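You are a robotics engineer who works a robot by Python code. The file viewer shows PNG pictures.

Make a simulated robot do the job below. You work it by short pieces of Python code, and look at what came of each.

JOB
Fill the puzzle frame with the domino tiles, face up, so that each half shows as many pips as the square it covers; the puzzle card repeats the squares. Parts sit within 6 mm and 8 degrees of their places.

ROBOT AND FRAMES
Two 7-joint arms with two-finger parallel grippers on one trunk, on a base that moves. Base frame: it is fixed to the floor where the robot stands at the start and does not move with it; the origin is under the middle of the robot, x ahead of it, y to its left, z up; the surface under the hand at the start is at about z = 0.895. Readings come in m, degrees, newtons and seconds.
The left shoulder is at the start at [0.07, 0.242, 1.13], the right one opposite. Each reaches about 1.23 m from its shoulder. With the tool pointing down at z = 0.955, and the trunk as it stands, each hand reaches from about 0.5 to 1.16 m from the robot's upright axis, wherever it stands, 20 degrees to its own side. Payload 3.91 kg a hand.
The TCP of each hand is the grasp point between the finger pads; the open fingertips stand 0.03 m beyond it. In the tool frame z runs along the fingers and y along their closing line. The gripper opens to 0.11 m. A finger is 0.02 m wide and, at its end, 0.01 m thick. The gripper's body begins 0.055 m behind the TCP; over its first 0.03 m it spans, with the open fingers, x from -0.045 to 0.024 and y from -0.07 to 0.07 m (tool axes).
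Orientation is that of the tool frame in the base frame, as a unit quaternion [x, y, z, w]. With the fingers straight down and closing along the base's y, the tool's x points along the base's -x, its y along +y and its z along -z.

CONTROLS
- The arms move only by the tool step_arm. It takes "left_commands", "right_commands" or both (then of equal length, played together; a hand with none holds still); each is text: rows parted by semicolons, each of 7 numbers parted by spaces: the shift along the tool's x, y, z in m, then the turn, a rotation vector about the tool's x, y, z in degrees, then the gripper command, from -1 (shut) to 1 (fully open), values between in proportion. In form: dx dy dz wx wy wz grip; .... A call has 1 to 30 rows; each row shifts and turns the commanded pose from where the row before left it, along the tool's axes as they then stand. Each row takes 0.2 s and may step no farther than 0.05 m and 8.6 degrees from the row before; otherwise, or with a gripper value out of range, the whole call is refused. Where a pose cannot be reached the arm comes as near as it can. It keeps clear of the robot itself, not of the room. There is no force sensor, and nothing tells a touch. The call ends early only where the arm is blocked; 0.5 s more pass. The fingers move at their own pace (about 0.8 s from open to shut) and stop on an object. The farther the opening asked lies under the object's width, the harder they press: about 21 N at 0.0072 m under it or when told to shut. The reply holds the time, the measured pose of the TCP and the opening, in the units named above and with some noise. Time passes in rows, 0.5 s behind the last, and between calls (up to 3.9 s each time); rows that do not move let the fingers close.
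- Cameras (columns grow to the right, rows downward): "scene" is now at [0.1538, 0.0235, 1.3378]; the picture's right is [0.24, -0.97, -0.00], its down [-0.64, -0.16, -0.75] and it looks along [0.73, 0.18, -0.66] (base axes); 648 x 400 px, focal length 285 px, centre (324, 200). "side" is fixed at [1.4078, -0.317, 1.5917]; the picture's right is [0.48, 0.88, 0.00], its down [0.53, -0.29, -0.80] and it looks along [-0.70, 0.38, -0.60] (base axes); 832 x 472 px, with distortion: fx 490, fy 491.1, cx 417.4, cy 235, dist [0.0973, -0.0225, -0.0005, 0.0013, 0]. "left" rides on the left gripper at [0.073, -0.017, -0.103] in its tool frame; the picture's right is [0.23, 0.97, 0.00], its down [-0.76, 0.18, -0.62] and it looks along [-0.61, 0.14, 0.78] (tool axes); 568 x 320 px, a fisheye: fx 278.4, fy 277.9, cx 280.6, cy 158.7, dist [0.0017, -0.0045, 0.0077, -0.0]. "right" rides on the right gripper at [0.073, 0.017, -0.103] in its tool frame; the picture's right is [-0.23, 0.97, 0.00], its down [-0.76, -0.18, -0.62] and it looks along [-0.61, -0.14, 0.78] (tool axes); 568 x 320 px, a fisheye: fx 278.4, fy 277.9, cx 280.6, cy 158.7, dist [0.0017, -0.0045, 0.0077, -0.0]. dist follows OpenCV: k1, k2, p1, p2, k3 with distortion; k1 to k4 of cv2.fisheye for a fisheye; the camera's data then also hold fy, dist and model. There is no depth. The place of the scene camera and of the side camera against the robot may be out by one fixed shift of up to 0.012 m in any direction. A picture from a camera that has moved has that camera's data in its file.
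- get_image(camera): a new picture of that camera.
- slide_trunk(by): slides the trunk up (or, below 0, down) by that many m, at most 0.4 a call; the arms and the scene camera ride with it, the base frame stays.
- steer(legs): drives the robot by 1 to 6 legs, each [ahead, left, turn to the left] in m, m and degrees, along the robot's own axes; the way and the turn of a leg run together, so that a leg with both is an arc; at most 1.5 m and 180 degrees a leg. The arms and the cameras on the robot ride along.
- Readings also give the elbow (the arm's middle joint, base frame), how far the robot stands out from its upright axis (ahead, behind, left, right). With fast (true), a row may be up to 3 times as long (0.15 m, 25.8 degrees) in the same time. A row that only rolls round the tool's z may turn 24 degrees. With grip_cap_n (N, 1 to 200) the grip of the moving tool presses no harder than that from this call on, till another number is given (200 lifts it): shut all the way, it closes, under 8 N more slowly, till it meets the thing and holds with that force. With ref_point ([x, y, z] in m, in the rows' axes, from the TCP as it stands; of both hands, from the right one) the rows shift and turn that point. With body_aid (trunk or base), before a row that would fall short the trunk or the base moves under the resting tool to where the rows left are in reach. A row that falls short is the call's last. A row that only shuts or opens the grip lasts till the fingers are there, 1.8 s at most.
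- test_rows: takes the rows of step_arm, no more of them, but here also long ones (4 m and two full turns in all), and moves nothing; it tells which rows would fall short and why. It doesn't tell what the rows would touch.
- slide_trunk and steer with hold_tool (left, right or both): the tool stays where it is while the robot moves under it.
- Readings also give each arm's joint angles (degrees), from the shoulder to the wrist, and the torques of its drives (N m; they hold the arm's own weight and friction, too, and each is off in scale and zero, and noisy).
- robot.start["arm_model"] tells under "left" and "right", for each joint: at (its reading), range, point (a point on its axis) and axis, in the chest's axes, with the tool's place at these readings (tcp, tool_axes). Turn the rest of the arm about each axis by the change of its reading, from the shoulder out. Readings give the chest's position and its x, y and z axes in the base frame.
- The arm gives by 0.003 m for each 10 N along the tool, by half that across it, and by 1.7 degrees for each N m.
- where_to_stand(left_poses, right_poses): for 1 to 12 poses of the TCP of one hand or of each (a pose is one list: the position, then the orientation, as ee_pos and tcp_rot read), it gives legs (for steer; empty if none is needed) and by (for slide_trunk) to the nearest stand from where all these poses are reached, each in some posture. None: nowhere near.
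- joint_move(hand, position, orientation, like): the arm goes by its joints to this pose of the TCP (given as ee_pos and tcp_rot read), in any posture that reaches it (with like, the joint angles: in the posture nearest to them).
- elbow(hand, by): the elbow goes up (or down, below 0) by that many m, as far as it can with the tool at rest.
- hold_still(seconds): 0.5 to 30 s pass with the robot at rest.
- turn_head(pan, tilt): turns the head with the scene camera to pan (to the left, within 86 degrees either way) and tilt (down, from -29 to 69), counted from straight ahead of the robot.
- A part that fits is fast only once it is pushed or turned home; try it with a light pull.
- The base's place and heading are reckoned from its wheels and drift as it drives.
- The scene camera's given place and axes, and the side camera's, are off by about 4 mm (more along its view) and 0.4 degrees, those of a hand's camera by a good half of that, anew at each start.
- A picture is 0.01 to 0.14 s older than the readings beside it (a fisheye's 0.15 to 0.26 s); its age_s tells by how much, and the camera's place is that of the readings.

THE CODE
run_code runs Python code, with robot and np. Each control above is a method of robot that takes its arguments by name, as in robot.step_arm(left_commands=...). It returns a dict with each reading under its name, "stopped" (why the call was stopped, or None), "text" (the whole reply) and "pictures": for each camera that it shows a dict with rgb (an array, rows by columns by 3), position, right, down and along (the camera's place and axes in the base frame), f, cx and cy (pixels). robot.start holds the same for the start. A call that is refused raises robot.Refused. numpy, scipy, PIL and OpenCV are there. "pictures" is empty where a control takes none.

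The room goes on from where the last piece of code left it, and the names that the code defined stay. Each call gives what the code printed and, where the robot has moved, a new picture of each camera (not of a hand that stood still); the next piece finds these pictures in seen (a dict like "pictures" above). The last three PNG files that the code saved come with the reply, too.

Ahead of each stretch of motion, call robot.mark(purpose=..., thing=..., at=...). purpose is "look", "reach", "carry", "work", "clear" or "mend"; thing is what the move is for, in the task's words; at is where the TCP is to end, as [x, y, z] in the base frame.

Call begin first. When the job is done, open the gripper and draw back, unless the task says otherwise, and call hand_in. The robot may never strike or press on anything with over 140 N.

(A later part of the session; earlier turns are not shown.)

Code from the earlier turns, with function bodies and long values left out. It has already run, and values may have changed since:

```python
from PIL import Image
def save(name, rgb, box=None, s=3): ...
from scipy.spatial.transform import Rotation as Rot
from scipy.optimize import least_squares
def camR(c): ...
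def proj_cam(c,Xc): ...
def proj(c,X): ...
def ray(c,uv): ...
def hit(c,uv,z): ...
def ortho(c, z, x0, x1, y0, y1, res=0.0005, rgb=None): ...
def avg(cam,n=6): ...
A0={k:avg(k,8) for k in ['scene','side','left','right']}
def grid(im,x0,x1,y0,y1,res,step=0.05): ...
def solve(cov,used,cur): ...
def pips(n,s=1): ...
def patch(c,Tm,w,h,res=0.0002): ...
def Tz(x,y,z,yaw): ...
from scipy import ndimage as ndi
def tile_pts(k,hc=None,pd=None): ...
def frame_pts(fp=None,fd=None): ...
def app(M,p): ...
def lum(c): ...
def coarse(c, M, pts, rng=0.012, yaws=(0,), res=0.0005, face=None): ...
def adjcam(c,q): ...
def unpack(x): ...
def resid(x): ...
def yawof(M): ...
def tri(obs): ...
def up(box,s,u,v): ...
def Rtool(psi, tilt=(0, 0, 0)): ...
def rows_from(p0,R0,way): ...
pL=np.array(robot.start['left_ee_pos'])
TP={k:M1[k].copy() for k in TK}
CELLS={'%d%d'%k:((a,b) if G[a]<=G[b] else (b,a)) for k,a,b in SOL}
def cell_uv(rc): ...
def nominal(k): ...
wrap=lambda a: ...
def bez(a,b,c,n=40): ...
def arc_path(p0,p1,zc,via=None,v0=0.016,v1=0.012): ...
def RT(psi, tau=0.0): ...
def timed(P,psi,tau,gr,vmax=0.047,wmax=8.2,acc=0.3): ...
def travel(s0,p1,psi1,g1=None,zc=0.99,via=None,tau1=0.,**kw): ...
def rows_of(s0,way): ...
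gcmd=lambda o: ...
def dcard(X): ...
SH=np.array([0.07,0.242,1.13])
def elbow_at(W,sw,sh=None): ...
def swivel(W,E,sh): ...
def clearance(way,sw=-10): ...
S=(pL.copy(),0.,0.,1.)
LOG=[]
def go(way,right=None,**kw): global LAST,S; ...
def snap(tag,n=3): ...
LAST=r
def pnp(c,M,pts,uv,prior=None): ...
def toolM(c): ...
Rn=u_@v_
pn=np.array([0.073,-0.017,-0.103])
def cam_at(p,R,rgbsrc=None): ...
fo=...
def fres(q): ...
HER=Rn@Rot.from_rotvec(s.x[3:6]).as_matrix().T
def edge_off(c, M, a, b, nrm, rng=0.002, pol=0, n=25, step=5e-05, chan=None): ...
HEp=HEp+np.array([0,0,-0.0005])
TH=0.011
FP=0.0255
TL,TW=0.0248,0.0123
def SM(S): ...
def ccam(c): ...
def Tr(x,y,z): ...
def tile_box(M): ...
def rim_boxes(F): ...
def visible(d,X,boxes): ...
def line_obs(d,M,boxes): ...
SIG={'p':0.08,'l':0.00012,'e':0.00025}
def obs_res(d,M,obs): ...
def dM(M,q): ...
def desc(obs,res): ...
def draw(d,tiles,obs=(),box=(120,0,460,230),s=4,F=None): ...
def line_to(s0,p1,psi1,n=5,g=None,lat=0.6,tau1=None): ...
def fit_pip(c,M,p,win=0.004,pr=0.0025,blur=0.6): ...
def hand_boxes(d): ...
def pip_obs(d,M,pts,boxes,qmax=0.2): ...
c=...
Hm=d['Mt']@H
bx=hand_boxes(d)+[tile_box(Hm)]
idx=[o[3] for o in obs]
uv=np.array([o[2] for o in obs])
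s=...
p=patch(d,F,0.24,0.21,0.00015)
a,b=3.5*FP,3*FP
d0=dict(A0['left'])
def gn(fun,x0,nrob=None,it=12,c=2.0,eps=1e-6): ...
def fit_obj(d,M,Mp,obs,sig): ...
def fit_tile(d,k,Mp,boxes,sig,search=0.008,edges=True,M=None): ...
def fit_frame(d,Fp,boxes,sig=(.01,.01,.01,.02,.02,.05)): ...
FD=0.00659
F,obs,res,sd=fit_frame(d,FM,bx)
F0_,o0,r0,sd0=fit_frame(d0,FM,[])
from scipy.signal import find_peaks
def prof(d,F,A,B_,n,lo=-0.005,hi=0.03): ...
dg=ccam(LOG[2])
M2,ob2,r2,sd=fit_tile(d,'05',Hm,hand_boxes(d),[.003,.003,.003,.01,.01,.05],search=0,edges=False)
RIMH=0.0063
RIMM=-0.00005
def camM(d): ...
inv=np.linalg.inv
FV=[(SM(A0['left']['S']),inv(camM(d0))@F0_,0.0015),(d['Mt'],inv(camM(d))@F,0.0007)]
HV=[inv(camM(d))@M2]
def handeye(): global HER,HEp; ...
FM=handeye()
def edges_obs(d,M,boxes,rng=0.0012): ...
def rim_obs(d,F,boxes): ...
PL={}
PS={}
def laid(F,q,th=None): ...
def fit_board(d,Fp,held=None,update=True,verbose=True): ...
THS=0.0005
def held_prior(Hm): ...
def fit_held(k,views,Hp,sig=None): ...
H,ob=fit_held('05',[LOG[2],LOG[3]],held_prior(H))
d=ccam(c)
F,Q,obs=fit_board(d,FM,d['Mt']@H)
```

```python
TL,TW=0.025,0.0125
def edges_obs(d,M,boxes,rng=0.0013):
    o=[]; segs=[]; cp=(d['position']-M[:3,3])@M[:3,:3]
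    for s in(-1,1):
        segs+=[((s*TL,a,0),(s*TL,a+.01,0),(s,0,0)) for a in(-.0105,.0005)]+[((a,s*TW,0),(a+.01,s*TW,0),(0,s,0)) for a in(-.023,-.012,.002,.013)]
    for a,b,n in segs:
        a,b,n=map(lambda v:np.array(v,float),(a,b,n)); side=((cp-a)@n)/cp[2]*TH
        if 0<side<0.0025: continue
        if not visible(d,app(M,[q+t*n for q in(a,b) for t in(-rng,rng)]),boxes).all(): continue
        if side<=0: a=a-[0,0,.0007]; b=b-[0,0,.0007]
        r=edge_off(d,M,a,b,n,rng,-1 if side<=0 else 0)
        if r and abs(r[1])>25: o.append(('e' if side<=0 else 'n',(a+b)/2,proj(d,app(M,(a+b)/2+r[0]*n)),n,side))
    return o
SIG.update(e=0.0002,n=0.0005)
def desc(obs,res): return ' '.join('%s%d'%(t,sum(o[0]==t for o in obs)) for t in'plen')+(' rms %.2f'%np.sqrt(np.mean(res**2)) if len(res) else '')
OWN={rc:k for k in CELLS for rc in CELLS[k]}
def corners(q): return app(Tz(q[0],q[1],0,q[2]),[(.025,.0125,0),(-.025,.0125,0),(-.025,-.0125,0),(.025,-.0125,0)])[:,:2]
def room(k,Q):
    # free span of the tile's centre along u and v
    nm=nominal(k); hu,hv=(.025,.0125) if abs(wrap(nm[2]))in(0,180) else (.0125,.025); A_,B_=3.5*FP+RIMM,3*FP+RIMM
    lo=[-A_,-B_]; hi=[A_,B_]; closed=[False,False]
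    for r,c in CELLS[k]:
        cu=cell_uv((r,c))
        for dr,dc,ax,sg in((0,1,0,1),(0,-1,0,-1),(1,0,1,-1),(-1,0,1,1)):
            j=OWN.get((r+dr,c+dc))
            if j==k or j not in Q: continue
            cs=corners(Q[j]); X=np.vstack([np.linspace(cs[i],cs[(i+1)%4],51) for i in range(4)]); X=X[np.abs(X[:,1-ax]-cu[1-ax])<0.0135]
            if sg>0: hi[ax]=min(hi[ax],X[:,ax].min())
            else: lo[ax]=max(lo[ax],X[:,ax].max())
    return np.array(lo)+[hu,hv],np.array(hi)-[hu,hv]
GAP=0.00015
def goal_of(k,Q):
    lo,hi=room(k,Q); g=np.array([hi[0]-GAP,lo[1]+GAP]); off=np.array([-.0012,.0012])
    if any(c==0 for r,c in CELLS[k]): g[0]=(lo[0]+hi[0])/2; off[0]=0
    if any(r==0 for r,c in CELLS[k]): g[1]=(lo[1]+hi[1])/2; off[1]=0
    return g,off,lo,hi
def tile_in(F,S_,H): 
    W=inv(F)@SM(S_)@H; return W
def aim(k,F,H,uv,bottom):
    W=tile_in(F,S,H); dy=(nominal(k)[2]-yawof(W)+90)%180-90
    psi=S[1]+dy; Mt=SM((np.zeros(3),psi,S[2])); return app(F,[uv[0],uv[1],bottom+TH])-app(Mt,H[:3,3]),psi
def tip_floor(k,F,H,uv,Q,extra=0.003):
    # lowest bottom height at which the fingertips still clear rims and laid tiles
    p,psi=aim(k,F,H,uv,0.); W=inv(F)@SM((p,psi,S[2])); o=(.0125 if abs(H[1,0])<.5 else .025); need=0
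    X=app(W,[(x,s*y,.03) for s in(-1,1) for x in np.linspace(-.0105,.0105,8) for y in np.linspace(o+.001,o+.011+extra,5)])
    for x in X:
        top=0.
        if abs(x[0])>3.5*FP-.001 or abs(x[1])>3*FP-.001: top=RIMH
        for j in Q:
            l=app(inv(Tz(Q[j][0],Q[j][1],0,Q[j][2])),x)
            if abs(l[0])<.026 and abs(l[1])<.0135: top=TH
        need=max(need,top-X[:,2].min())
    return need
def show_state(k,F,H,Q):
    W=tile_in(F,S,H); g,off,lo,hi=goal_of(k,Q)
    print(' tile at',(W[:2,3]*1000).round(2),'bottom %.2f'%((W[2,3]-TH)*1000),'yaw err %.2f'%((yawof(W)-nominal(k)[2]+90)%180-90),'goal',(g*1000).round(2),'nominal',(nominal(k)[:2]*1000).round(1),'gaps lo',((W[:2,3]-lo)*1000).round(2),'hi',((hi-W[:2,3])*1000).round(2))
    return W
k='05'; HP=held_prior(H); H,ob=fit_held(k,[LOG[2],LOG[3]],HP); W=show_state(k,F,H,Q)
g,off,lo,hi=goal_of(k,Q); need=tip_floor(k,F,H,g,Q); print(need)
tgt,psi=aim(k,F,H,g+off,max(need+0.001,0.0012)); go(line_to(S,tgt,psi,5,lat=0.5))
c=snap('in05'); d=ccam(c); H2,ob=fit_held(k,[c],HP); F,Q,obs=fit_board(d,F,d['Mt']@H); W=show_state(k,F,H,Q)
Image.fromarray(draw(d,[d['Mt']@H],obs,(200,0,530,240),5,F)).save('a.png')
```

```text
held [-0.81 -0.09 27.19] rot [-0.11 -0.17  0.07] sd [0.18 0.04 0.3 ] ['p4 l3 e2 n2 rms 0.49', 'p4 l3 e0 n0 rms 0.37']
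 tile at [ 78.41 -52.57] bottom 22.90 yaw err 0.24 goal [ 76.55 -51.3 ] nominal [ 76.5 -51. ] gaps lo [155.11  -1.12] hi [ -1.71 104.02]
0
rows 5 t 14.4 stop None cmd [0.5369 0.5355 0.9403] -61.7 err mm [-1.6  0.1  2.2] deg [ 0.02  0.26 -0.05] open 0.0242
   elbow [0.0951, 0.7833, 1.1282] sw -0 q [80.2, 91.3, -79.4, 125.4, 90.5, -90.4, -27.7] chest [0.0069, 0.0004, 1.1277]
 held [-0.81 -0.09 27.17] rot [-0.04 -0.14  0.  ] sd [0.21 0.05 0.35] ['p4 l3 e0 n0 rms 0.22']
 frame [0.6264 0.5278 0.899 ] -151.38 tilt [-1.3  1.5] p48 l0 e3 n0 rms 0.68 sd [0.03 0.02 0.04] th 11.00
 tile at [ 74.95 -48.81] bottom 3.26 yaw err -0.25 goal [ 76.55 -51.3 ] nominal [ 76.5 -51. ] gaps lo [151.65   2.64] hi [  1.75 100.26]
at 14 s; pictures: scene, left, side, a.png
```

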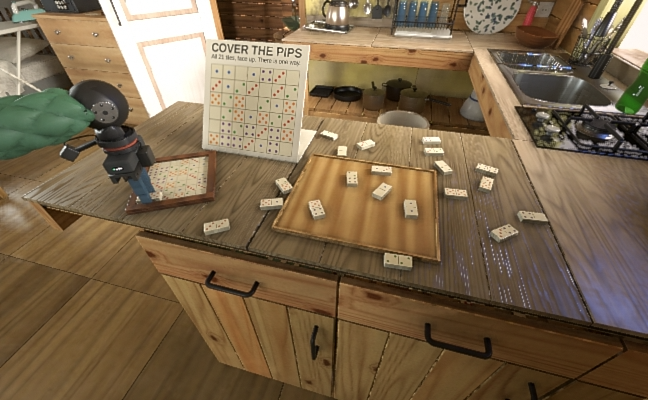

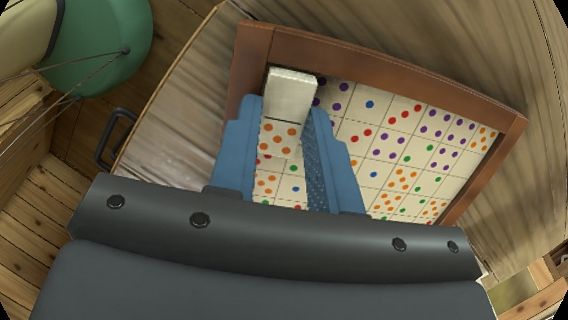

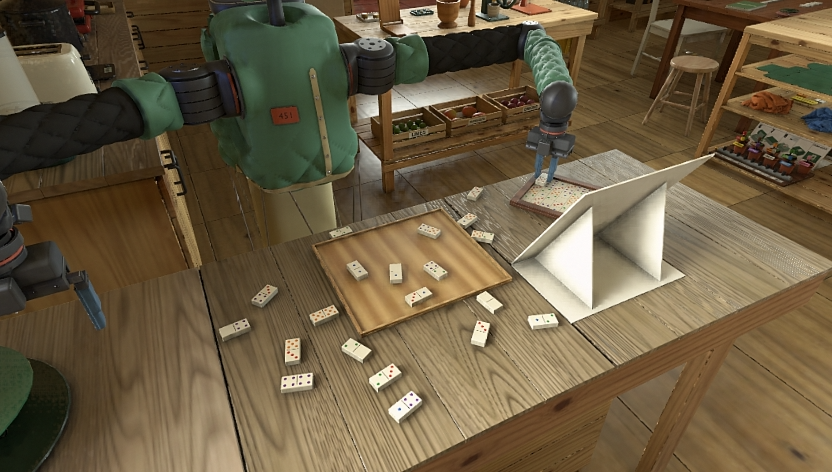

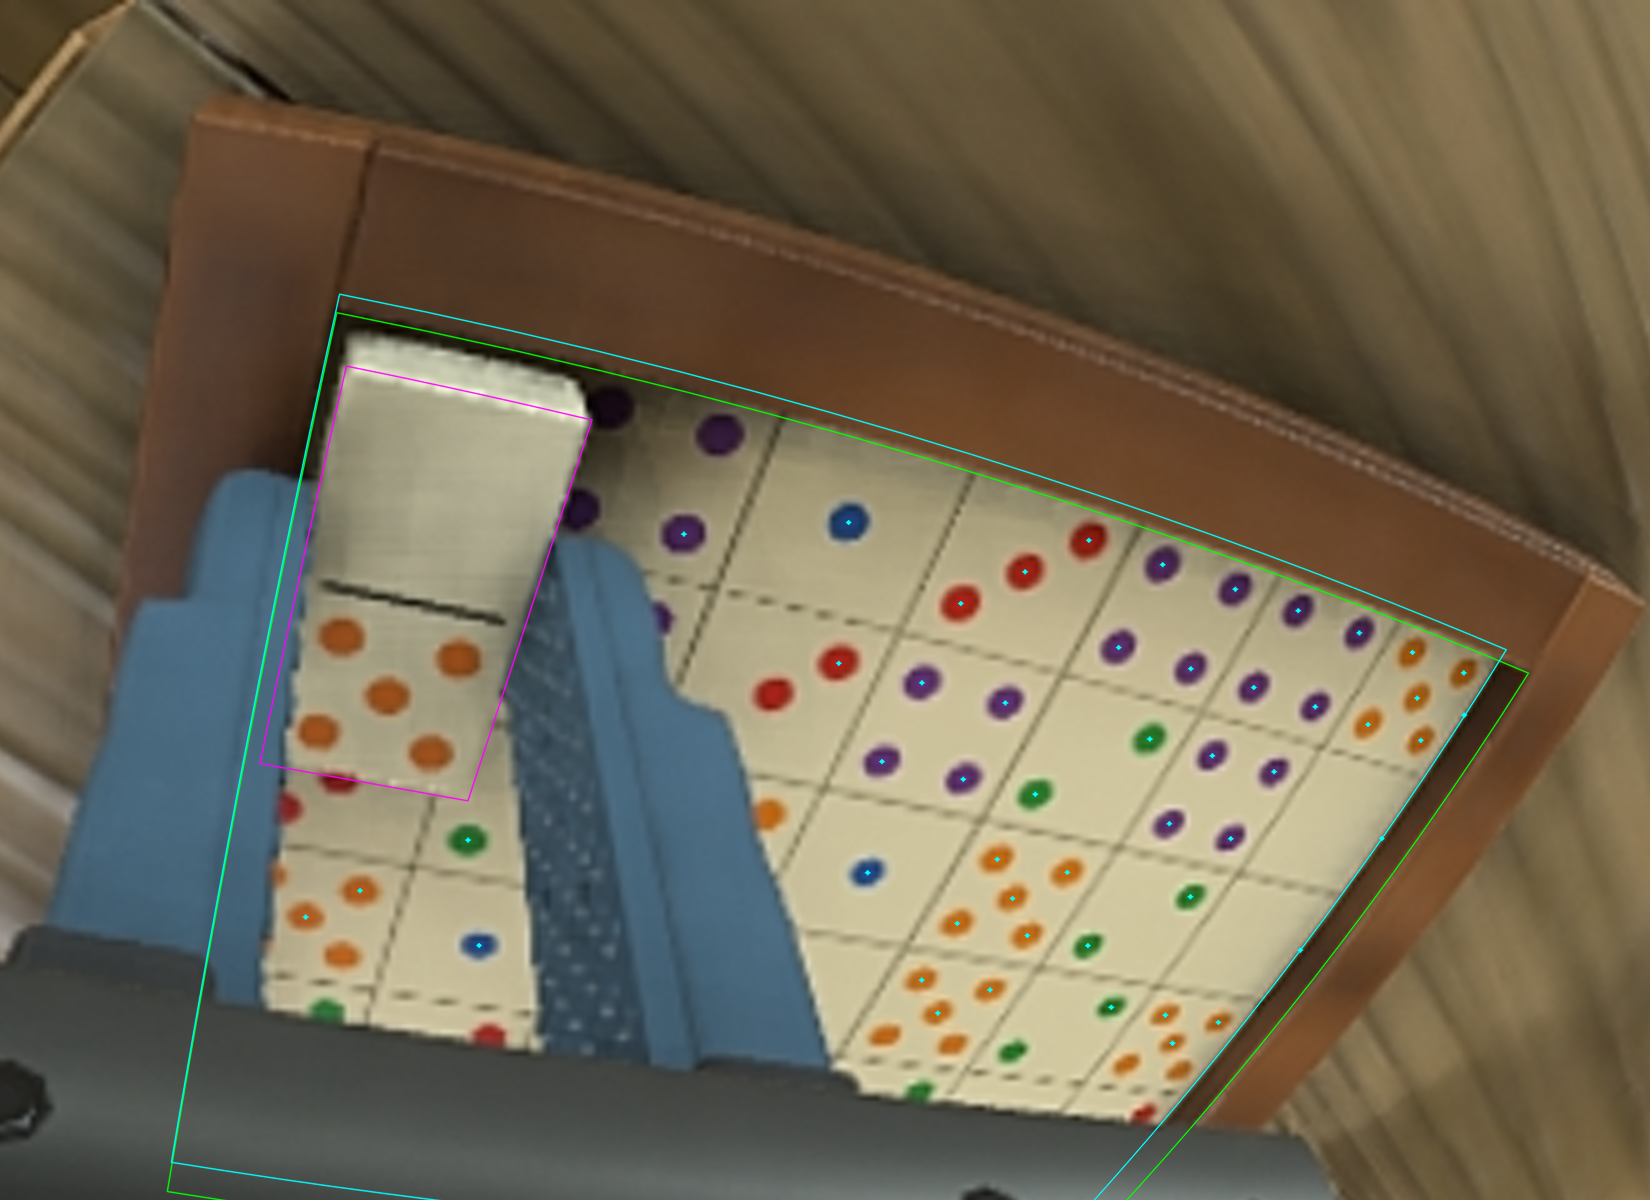

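```python
for i in range(2):
    c=snap('in05'); d=ccam(c); F,Q,obs=fit_board(d,F,d['Mt']@H); W=show_state(k,F,H,Q); print(c['position'],c['age_s'])
def cam_err(c):
    Mt=SM(c['S']); return ((c['position']-app(Mt,pn))*1000).round(1),np.degrees(Rot.from_matrix(camR(c).T@Rn@Mt[:3,:3].T).as_rotvec()).round(2)
for c_ in LOG: print(c_['tag'],*cam_err(c_),((c_['ee']-c_['S'][0])*1000).round(1),c_['spread'])
print(LAST['text'])
```

```text
frame [0.6264 0.5278 0.899 ] -151.38 tilt [-1.3  1.5] p48 l0 e3 n0 rms 0.68 sd [0.03 0.02 0.04] th 11.00
 tile at [ 74.95 -48.81] bottom 3.26 yaw err -0.25 goal [ 76.55 -51.3 ] nominal [ 76.5 -51. ] gaps lo [151.65   2.64] hi [  1.75 100.26]
[0.4853 0.5907 1.0437] 0.232
 frame [0.6264 0.5278 0.899 ] -151.38 tilt [-1.2  1.5] p49 l0 e3 n0 rms 0.70 sd [0.03 0.02 0.04] th 11.00
 tile at [ 74.96 -48.82] bottom 3.27 yaw err -0.25 goal [ 76.55 -51.3 ] nominal [ 76.5 -51. ] gaps lo [151.66   2.63] hi [  1.74 100.27]
[0.4853 0.5907 1.0437] 0.232
hover05 [-2.6 -0.7  0.6] [ 0.05 -0.02  0.08] [-1.1 -0.5  1.6] [0. 0. 0.]
hover05b [-1.9 -0.7 -0.1] [ 0.09 -0.1   0.22] [-1.2 -1.4  0.3] [0. 0. 0.]
grip05 [-2.4  0.2  1.6] [-0.04  0.14  0.04] [-2.9  0.6  1.4] [0. 0. 0.]
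over05 [-2.  -0.8  1.2] [-0.06  0.1   0.17] [-0.3 -1.   1.5] [0. 0. 0.]
in05 [-2.  -1.   0.4] [-0.08  0.26  0.01] [-1.6  0.1  2.2] [0. 0. 0.]
in05 [-2.  -1.   0.4] [-0.08  0.26  0.01] [-1.6  0.1  2.2] [0. 0. 0.]
in05 [-2.  -1.   0.4] [-0.08  0.26  0.01] [-1.6  0.1  2.2] [0. 0. 0.]
time: 14.4
left_ee_pos: [0.5353, 0.5356, 0.9425]
left_tcp_rot: [0.513, 0.858, -0.001, -0.002]
left_opening: 0.0242
left_joint angles: [80.2, 91.3, -79.4, 125.4, 90.5, -90.4, -27.7]
left_joint torques: [16.89, 10.59, 17.71, 1.32, -0.38, -0.46, -0.38]
left_elbow: [0.0951, 0.7833, 1.1282]
right_ee_pos: [0.7781, -0.531, 1.1133]
right_tcp_rot: [0.0, 1.0, 0.0, -0.001]
right_opening: 0.1098
right_joint angles: [93.9, 65.0, -75.7, 91.7, 92.1, -107.5, 27.3]
right_joint torques: [24.01, -4.22, 19.88, 0.12, 0.05, 0.05, 0.35]
right_elbow: [0.3314, -0.7191, 1.1531]
left joints allow a turn about the tool's z of: [140.0, -200.0]
trunk travel left (down, up): [-0.575, 0.365]
robot x, y, heading: [0.0006, 0.0012, -0.2]
stands out: [0.84, 0.27, 0.867, 0.802]
chest position: [0.0069, 0.0004, 1.1277]
chest axes: [[1.0, 0.0, -0.0068], [0.0, 1.0, -0.0004], [0.0068, 0.0004, 1.0]]
head pan, tilt: [14.0, 41.0]
at 14 s; pictures: none, as the robot has not moved
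```

```python
for i in range(2):
    LAST=robot.hold_still(seconds=0.5); print(LAST['time'])
    c=snap('in05'); d=ccam(c); F,Q,obs=fit_board(d,F,d['Mt']@H); W=show_state(k,F,H,Q); print(*cam_err(c),((c['ee']-c['S'][0])*1000).round(1),c['age_s'])
```

```text
14.9
 frame [0.6266 0.5277 0.9011] -151.38 tilt [-1.   1.5] p49 l0 e3 n0 rms 0.82 sd [0.03 0.02 0.04] th 11.00
 tile at [ 75.09 -48.97] bottom 1.20 yaw err -0.26 goal [ 76.55 -51.3 ] nominal [ 76.5 -51. ] gaps lo [151.79   2.48] hi [  1.61 100.42]
[-2.1 -1.   0.6] [-0.1   0.25  0.02] [-1.7  0.1  2.4] 0.207
15.4
 frame [0.6266 0.5277 0.901 ] -151.38 tilt [-1.1  1.4] p49 l0 e3 n0 rms 0.81 sd [0.03 0.02 0.04] th 11.00
 tile at [ 75.05 -48.96] bottom 1.21 yaw err -0.25 goal [ 76.55 -51.3 ] nominal [ 76.5 -51. ] gaps lo [151.75   2.49] hi [  1.65 100.41]
[-2.1 -1.   0.6] [-0.1   0.25  0.02] [-1.7  0.1  2.4] 0.215
at 15 s; pictures: scene, side
```

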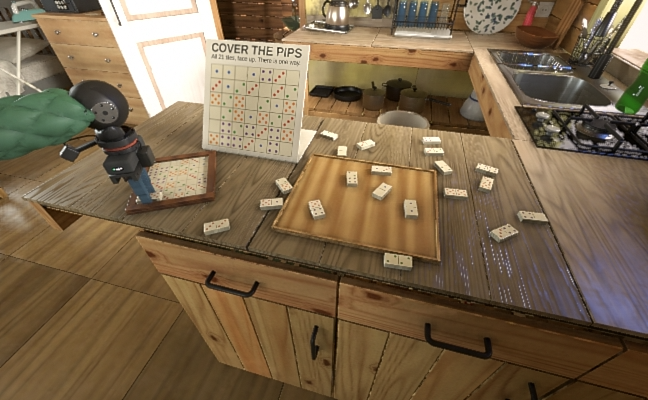

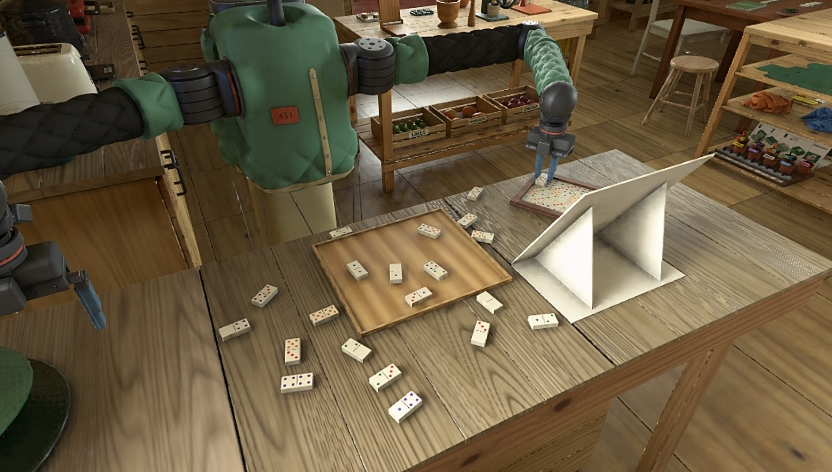

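```python
def rest(way,n=2): return way+[way[-1]]*n
tgt,psi=aim(k,F,H,g,0.0002); go(rest(line_to(S,tgt,psi,2,lat=1.0)))
c=snap('set05'); d=ccam(c); H2,ob=fit_held(k,[c],HP); F,Q,obs=fit_board(d,F,d['Mt']@H); W=show_state(k,F,H,Q); print(*cam_err(c))
Image.fromarray(draw(d,[d['Mt']@H],obs,(200,0,530,240),5,F)).save('a.png')
```

```text
rows 4 t 16.3 stop None cmd [0.5345 0.5368 0.9393] -61.4 err mm [-1.9 -0.2  2.1] deg [0.02 0.26 0.11] open 0.0242
   elbow [0.0912, 0.7829, 1.131] sw 0 q [80.0, 91.7, -79.4, 125.6, 90.6, -90.2, -27.5] chest [0.0068, 0.0001, 1.1277]
 held [-0.81 -0.08 27.19] rot [-0.04 -0.23  0.04] sd [0.21 0.05 0.35] ['p4 l3 e0 n0 rms 0.32']
 frame [0.6267 0.5276 0.9004] -151.30 tilt [0.3 0.5] p46 l0 e3 n0 rms 0.62 sd [0.03 0.02 0.04] th 11.00
 tile at [ 76.52 -51.6 ] bottom 0.69 yaw err -0.08 goal [ 76.55 -51.3 ] nominal [ 76.5 -51. ] gaps lo [153.22  -0.15] hi [  0.18 103.05]
[-1.8  0.4  2.1] [-0.15  0.26  0.15]
at 16 s; pictures: scene, side, a.png
```

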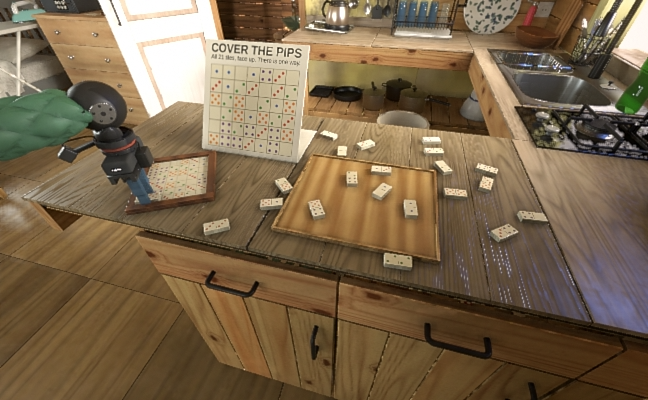

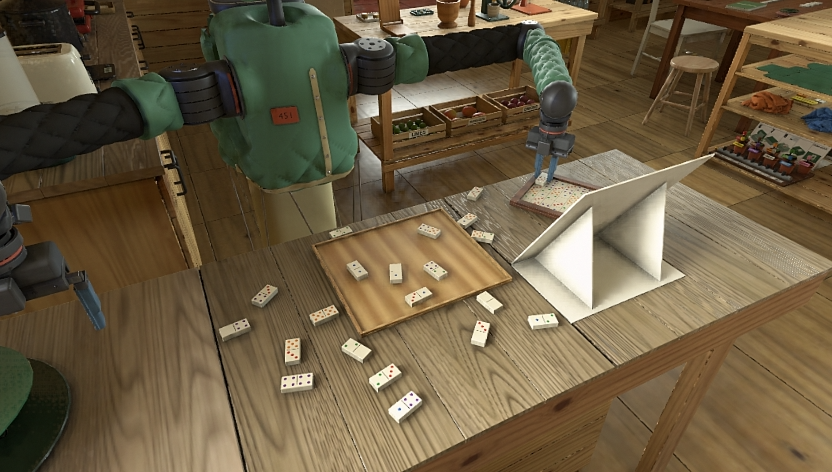

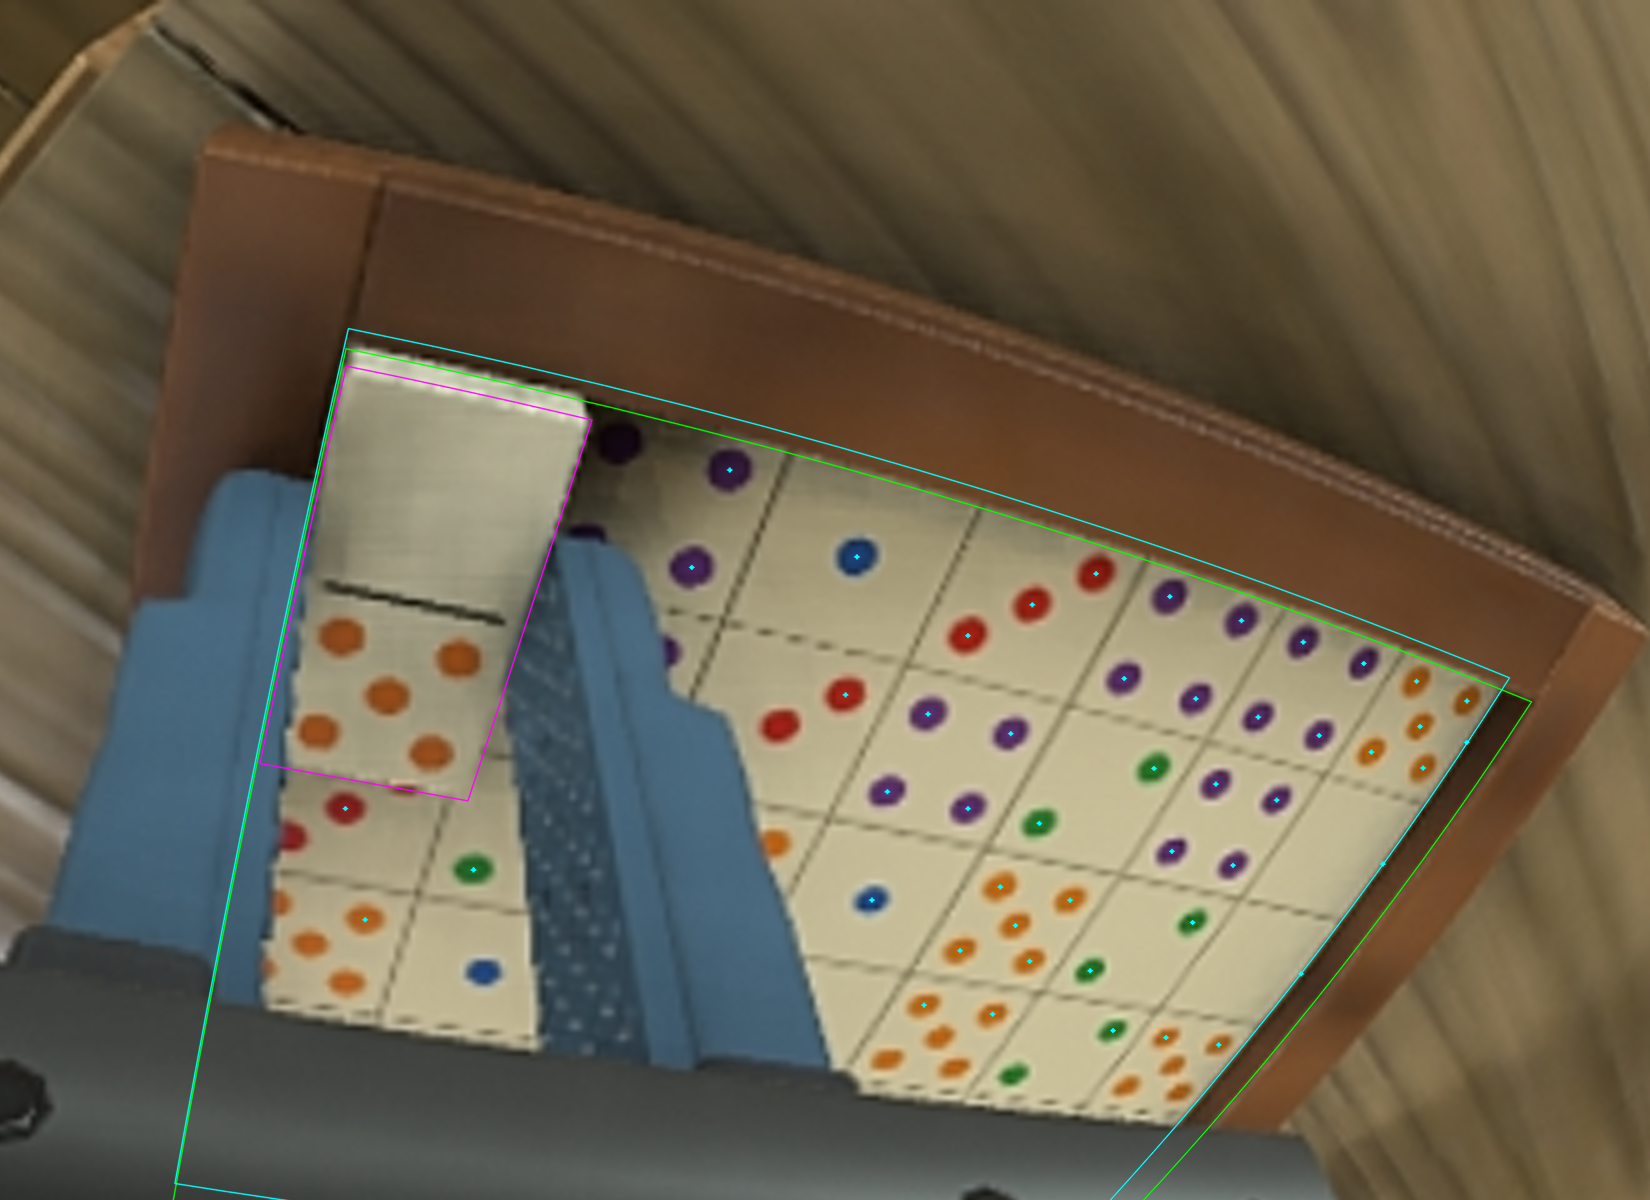

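```python
PLAN={'44':('L',-20,29),'13':('L',6,29),'34':('W',-53,29),'45':('W',30,29),'23':('L',11,119),'15':('W',-68,29),'02':('W',28,-61),'33':('W',-57,-61),
'25':('W',45,-61),'04':('L',4,-151),'14':('L',15,29),'03':('W',-47,119),'24':('W',12,-151),'55':('L',3,29),'22':('L',3,29),'00':('W',8,-61),'12':('W',-109,29),'01':('L',63,-61),'35':('W',-18,-61),'11':('W',6,29),'05':('W',0,-61)}
for j in TP: TP[j][2,3]-=0.001
DEPTH=0.0036
name=lambda k:'domino tile %s-%s'%(k[0],k[1])
fl=lambda p:[round(float(v),4) for v in p]
def span(k): return 0.025 if PLAN[k][0]=='W' else 0.05
def release(k,pic='a.png'):
    global F,Q
    W=tile_in(F,S,H); PL[k]=np.array([W[0,3],W[1,3],np.radians(yawof(W))]); PS[k]=0.001
    robot.mark(purpose='clear',thing=name(k),at=fl(S[0]))
    go(rest([(*S[:3],gcmd(span(k)+0.006))],1))
    c=snap('free'+k); d=ccam(c); F,Q,obs=fit_board(d,F)
    lo,hi=room(k,PL); print(' ',k,'gaps lo',((PL[k][:2]-lo)*1000).round(2),'hi',((hi-PL[k][:2])*1000).round(2))
    Image.fromarray(draw(d,[laid(F,Q[j]) for j in Q],obs,(60,0,500,240),3.5 if 0 else 4,F)).save(pic)
def near(a,ref,m=90): return ref+(a-ref+m/2)%m-m/2
def via_for(p0,p1):
    lo=min(p0[1],p1[1]); far=p0 if p0[1]<p1[1] else p1
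    if far[0]<0.70: return None
    return (0.66,min(0.2,far[1]+0.5*(0.3-far[1])))
def checked(way,mn=0.02):
    sw=swivel(np.array(LAST['left_ee_pos'])+[0,0,.19],np.array(LAST['left_elbow']),SH)
    cl=clearance(way,min(sw,0)-5); t=robot.test_rows(left_commands=rows_of(S,way))['text']
    assert len(way)<=30 and min(cl)>mn and 'every row' in t,(len(way),cl,t)
    return way
def reach(k,hover=0.03):
    psi=near(yawof(TP[k]),PLAN[k][1]); tgt=TP[k][:3,3]+[0,0,0.03+hover]
    way=checked(rest(travel(S,tgt,psi,gcmd(span(k)+0.013),zc=0.99,via=via_for(S[0],tgt)),1))
    robot.mark(purpose='reach',thing=name(k),at=fl(TP[k][:3,3]+[0,0,0.03-DEPTH])); go(way)
    return look_tile(k)
def look_tile(k):
    c=snap('hover'+k); d=ccam(c); M,obs,res,sd=fit_tile(d,k,TP[k],hand_boxes(d),[.01,.01,.001,.003,.003,.1],search=0.006)
    print(' tile',k,M[:3,3].round(4),'%.1f'%yawof(M),'vs plan',((M[:3,3]-TP[k][:3,3])*1000).round(1),'%.1f'%wrap(yawof(M)-yawof(TP[k])),desc(obs,res),'sd',(sd[:3]*1000).round(2))
    Image.fromarray(draw(d,[M],obs,(150,0,420,200),4)).save('b.png')
    return M,len(res),np.sqrt(np.mean(res**2))
release('05')
MT=reach('44')
```

```text
rows 2 t 17.3 stop None cmd [0.5345 0.5368 0.9393] -61.4 err mm [-1.9 -0.   1.6] deg [-0.08  0.31  0.27] open 0.0315
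   elbow [0.0912, 0.7829, 1.131] sw 0 q [80.0, 91.7, -79.4, 125.5, 90.6, -90.2, -27.5] chest [0.0068, 0.0004, 1.1277]
 frame [0.6266 0.5267 0.9012] -151.63 tilt [-2.4  1.5] p46 l0 e3 n0 rms 0.79 sd [0.03 0.02 0.04] th 11.46
  05 off nominal (-0.15,-0.45,0.1 deg) change (-0.17,0.15) p5 l3 e0 n0 rms 0.28
  05 gaps lo [153.05  -0.  ] hi [  0.35 102.9 ]
rows 24 t 23.2 stop None cmd [ 0.8526 -0.2532  0.9658] -19.5 err mm [-2.7  0.4  0.3] deg [0.   0.   0.08] open 0.0633
   elbow [0.6089, 0.1982, 1.131] sw -3 q [89.5, -0.8, -85.1, 66.4, 87.1, -93.8, 47.6] chest [0.0113, -0.0064, 1.1323]
 tile 44 [ 0.856  -0.252   0.9059] -109.6 vs plan [3.5 1.2 0.2] -0.0 p8 l3 e8 n4 rms 0.47 sd [0.03 0.09 0.19]
at 23 s; pictures: scene, left, side, a.png, b.png
```

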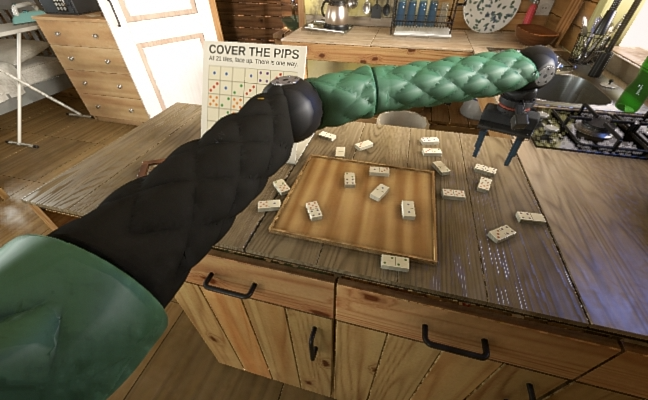

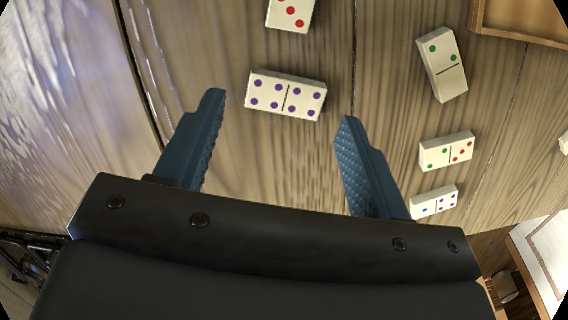

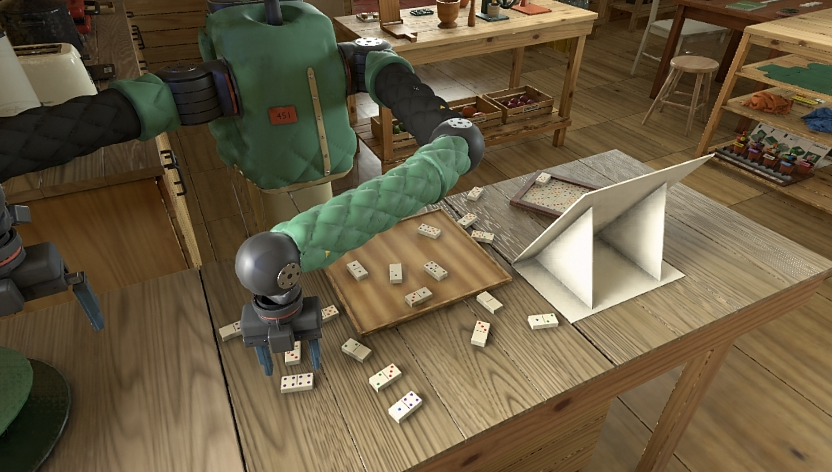

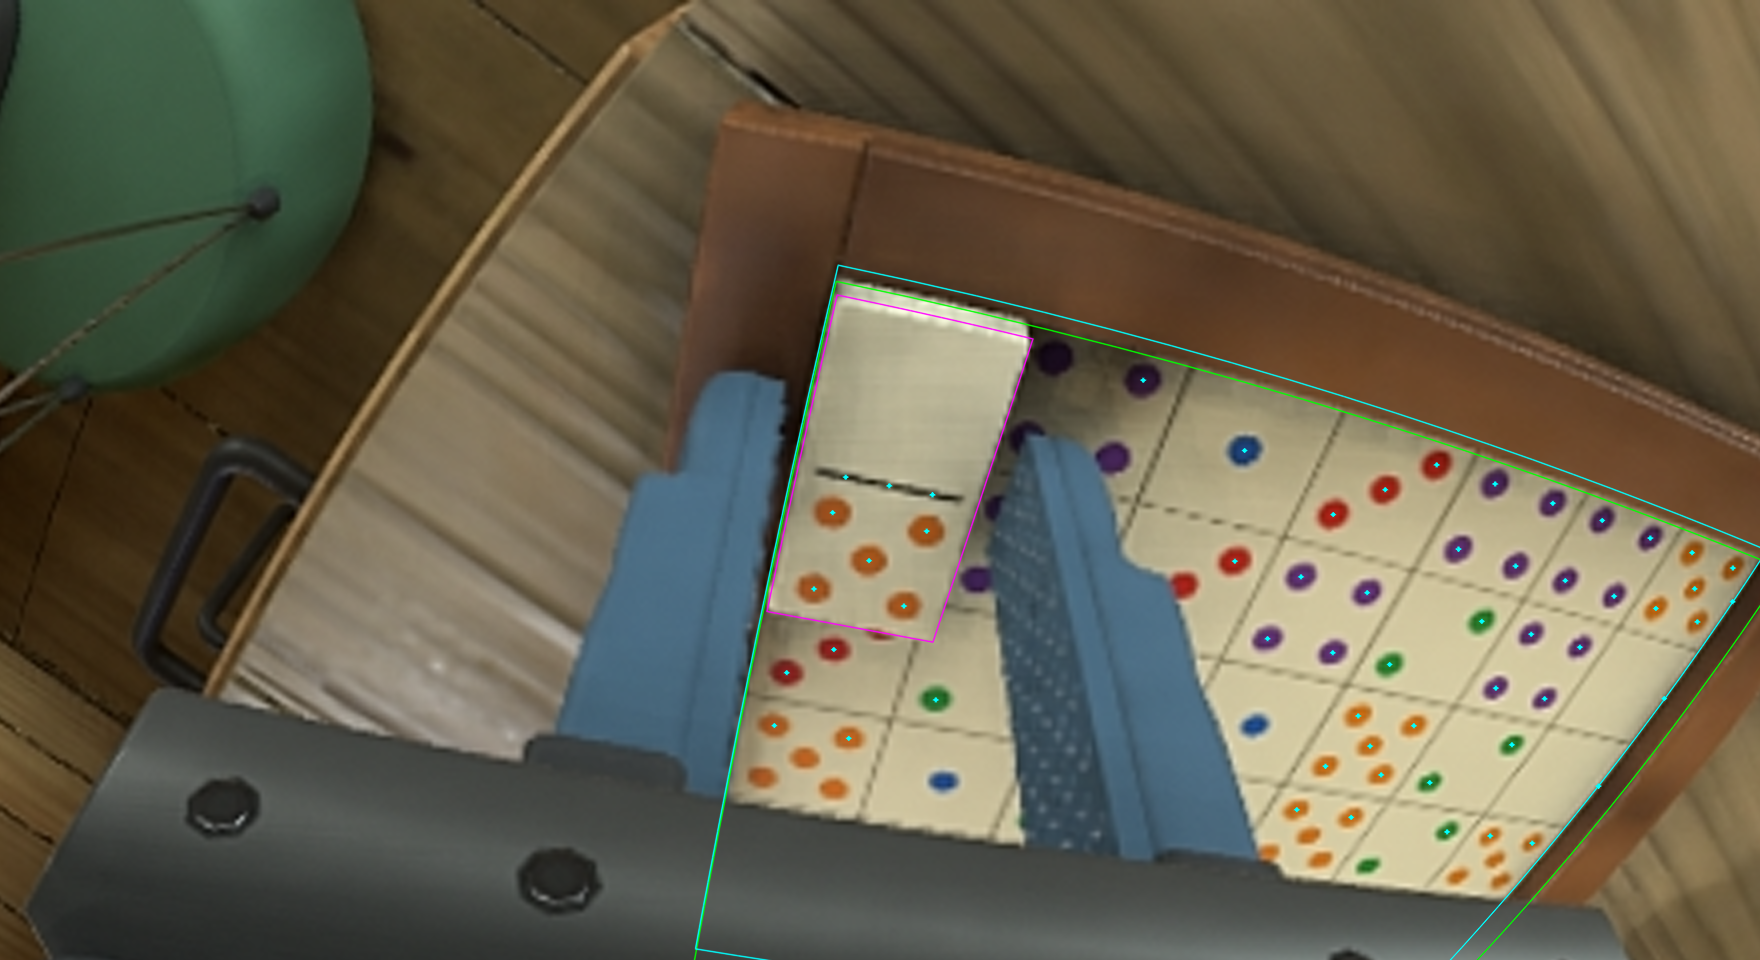

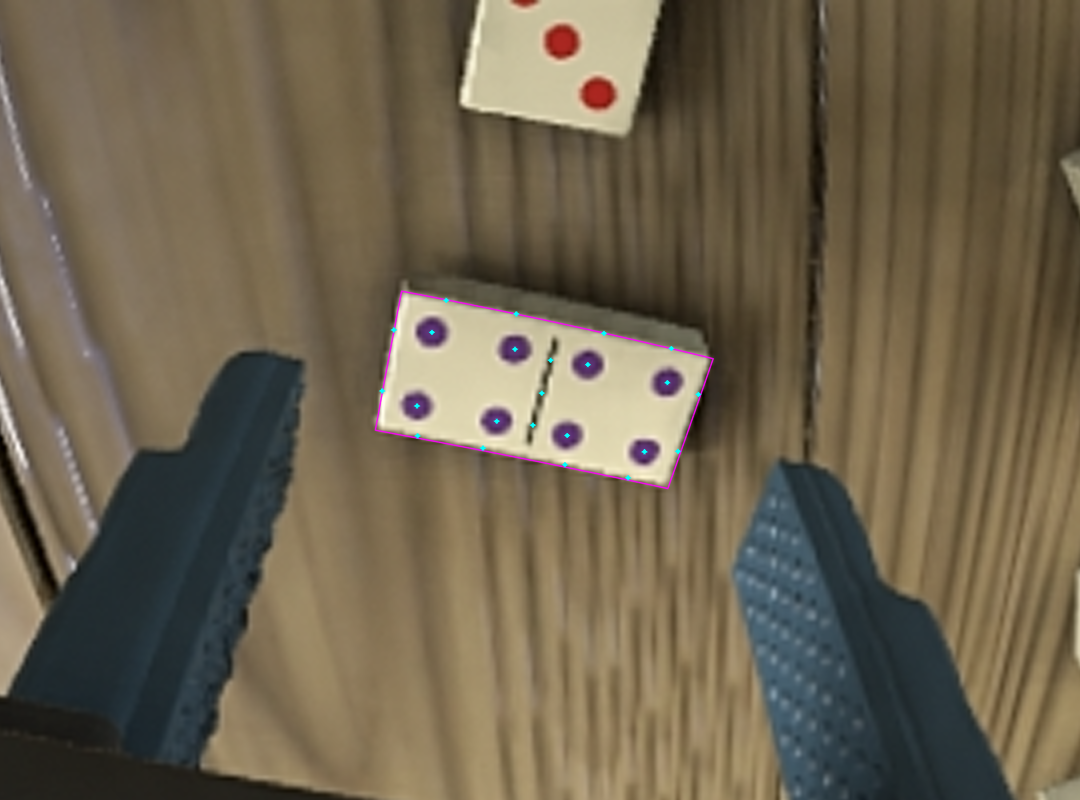

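```python
TH=0.0117; OFF=0.0015; TIPC=0.001
def goal_of(k,Q):
    lo,hi=room(k,Q); g=np.array([hi[0]-GAP,lo[1]+GAP]); off=np.array([-OFF,OFF])
    if any(c==0 for r,c in CELLS[k]): g[0]=(lo[0]+hi[0])/2; off[0]=0
    if any(r==0 for r,c in CELLS[k]): g[1]=(lo[1]+hi[1])/2; off[1]=0
    return g,off,lo,hi
def grab(k,MT,shift=0.):
    global H,HP,VIEWS
    M,n,rms=MT
    assert np.linalg.norm(M[:3,3]-TP[k][:3,3])<0.008 and rms<2.5 and n>=6,(n,rms)
    psi=near(yawof(M),S[1]); tgt=app(M,[shift,0,0])+[0,0,0.03-DEPTH]
    way=line_to(S,tgt,psi,4); way+=[way[-1],(*way[-1][:3],-1.)]
    go(way,grip_cap_n=10); c=snap('grip'+k); VIEWS=[c]
    assert abs(c['open']-span(k))<0.003,c['open']
    HP=held_prior(inv(SM(S))@M); H,ob=fit_held(k,VIEWS,HP)
def carry(k,above=0.0185):
    global H,F,Q
    g,off,lo,hi=goal_of(k,PL); psi=near(yawof(FM),PLAN[k][2])
    Mt=SM((np.zeros(3),psi,S[2])); e=wrap(yawof(inv(FM)@Mt@H)-nominal(k)[2])
    assert abs(e)<5 or (k[0]==k[1] and abs(e)>175),e
    tgt=app(FM,[*(g+off),above+TH])-app(Mt,H[:3,3])
    way=checked(rest(travel(S,tgt,psi,zc=0.99,via=via_for(S[0],tgt)),2))
    robot.mark(purpose='carry',thing=name(k),at=fl(tgt-[0,0,above])); go(way)
    return look_board(k,'over',FM)
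def look_board(k,tag,Fp,pic='c.png'):
    global H,F,Q
    c=snap(tag+k); d=ccam(c); VIEWS.append(c)
    H1,ob=fit_held(k,[c],H); 
    if np.linalg.norm(H1[:3,3]-H[:3,3])>0.0006: print('  HELD TILE SHIFTED?',(H1[:3,3]-H[:3,3])*1000)
    H,ob=fit_held(k,[VIEWS[0],c],HP)
    F,Q,obs=fit_board(d,Fp,d['Mt']@H); W=show_state(k,F,H,Q)
    Image.fromarray(draw(d,[d['Mt']@H]+[laid(F,Q[j]) for j in Q],obs+ob[-1],(60,0,500,240),4,F)).save(pic); return W
def lower(k):
    g,off,lo,hi=goal_of(k,Q); need=max(tip_floor(k,F,H,g,Q),tip_floor(k,F,H,g+off,Q)); b=max(need+TIPC+0.0003,0.0012)
    tgt,psi=aim(k,F,H,g+off,b); print(' lower to',((g+off)*1000).round(2),'%.2f'%(b*1000))
    go(rest(line_to(S,tgt,psi,4,lat=0.5),2)); return look_board(k,'in',F)
def setdown(k):
    g,off,lo,hi=goal_of(k,Q); need=tip_floor(k,F,H,g,Q); b=max(need+TIPC,0.0004) if need>0 else 0.0005
    tgt,psi=aim(k,F,H,g,b); print(' set to',(g*1000).round(2),'%.2f'%(b*1000))
    go(rest(line_to(S,tgt,psi,2,lat=1.0),1)); return look_board(k,'set',F)
k='44'; grab(k,MT); W=carry(k)
```

```text
rows 6 t 26.0 stop None cmd [ 0.856  -0.252   0.9323] -19.6 err mm [-1.2  0.2  0.3] deg [-0.07  0.25 -0.03] open 0.0494
   elbow [0.6097, 0.1964, 1.1097] sw -4 q [87.4, -0.9, -85.6, 65.7, 85.6, -92.4, 46.9] chest [0.0114, -0.0063, 1.1323]
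 held [-0.45 -0.05 26.61] rot [ 0.25 -0.07 -0.17] sd [0.03 0.09 0.15] ['p8 l3 e4 n3 rms 0.67']
rows 25 t 31.9 stop None cmd [0.5594 0.5464 0.9578] 28.4 err mm [-3.1 -1.3 -0.3] deg [0.19 0.17 0.05] open 0.0493
   elbow [0.1115, 0.7831, 1.1314] sw -1 q [81.5, 89.6, -78.5, 122.4, 91.2, -92.6, 61.3] chest [0.0079, 0.0007, 1.1269]
 held [-0.42 -0.1  26.49] rot [-0.03 -0.11 -0.02] sd [0.02 0.08 0.14] ['p8 l3 e0 n0 rms 0.54']
 held [-0.41 -0.08 26.52] rot [ 0.19 -0.12 -0.16] sd [0.02 0.06 0.11] ['p8 l3 e4 n3 rms 0.80', 'p8 l3 e0 n0 rms 0.66']
 frame [0.6289 0.5258 0.9012] -151.62 tilt [-3.5  8.4] p36 l0 e5 n0 rms 0.84 sd [0.02 0.02 0.03] th 12.11
  05 off nominal (-0.00,-0.72,0.1 deg) change (0.14,-0.27) p5 l3 e0 n0 rms 0.43
 tile at [ 50.83 -50.78] bottom 19.07 yaw err -0.09 goal [ 51.31 -51.3 ] nominal [ 51. -51.] gaps lo [127.53   0.67] hi [  0.64 102.23]
at 32 s; pictures: scene, left, side, c.png
```

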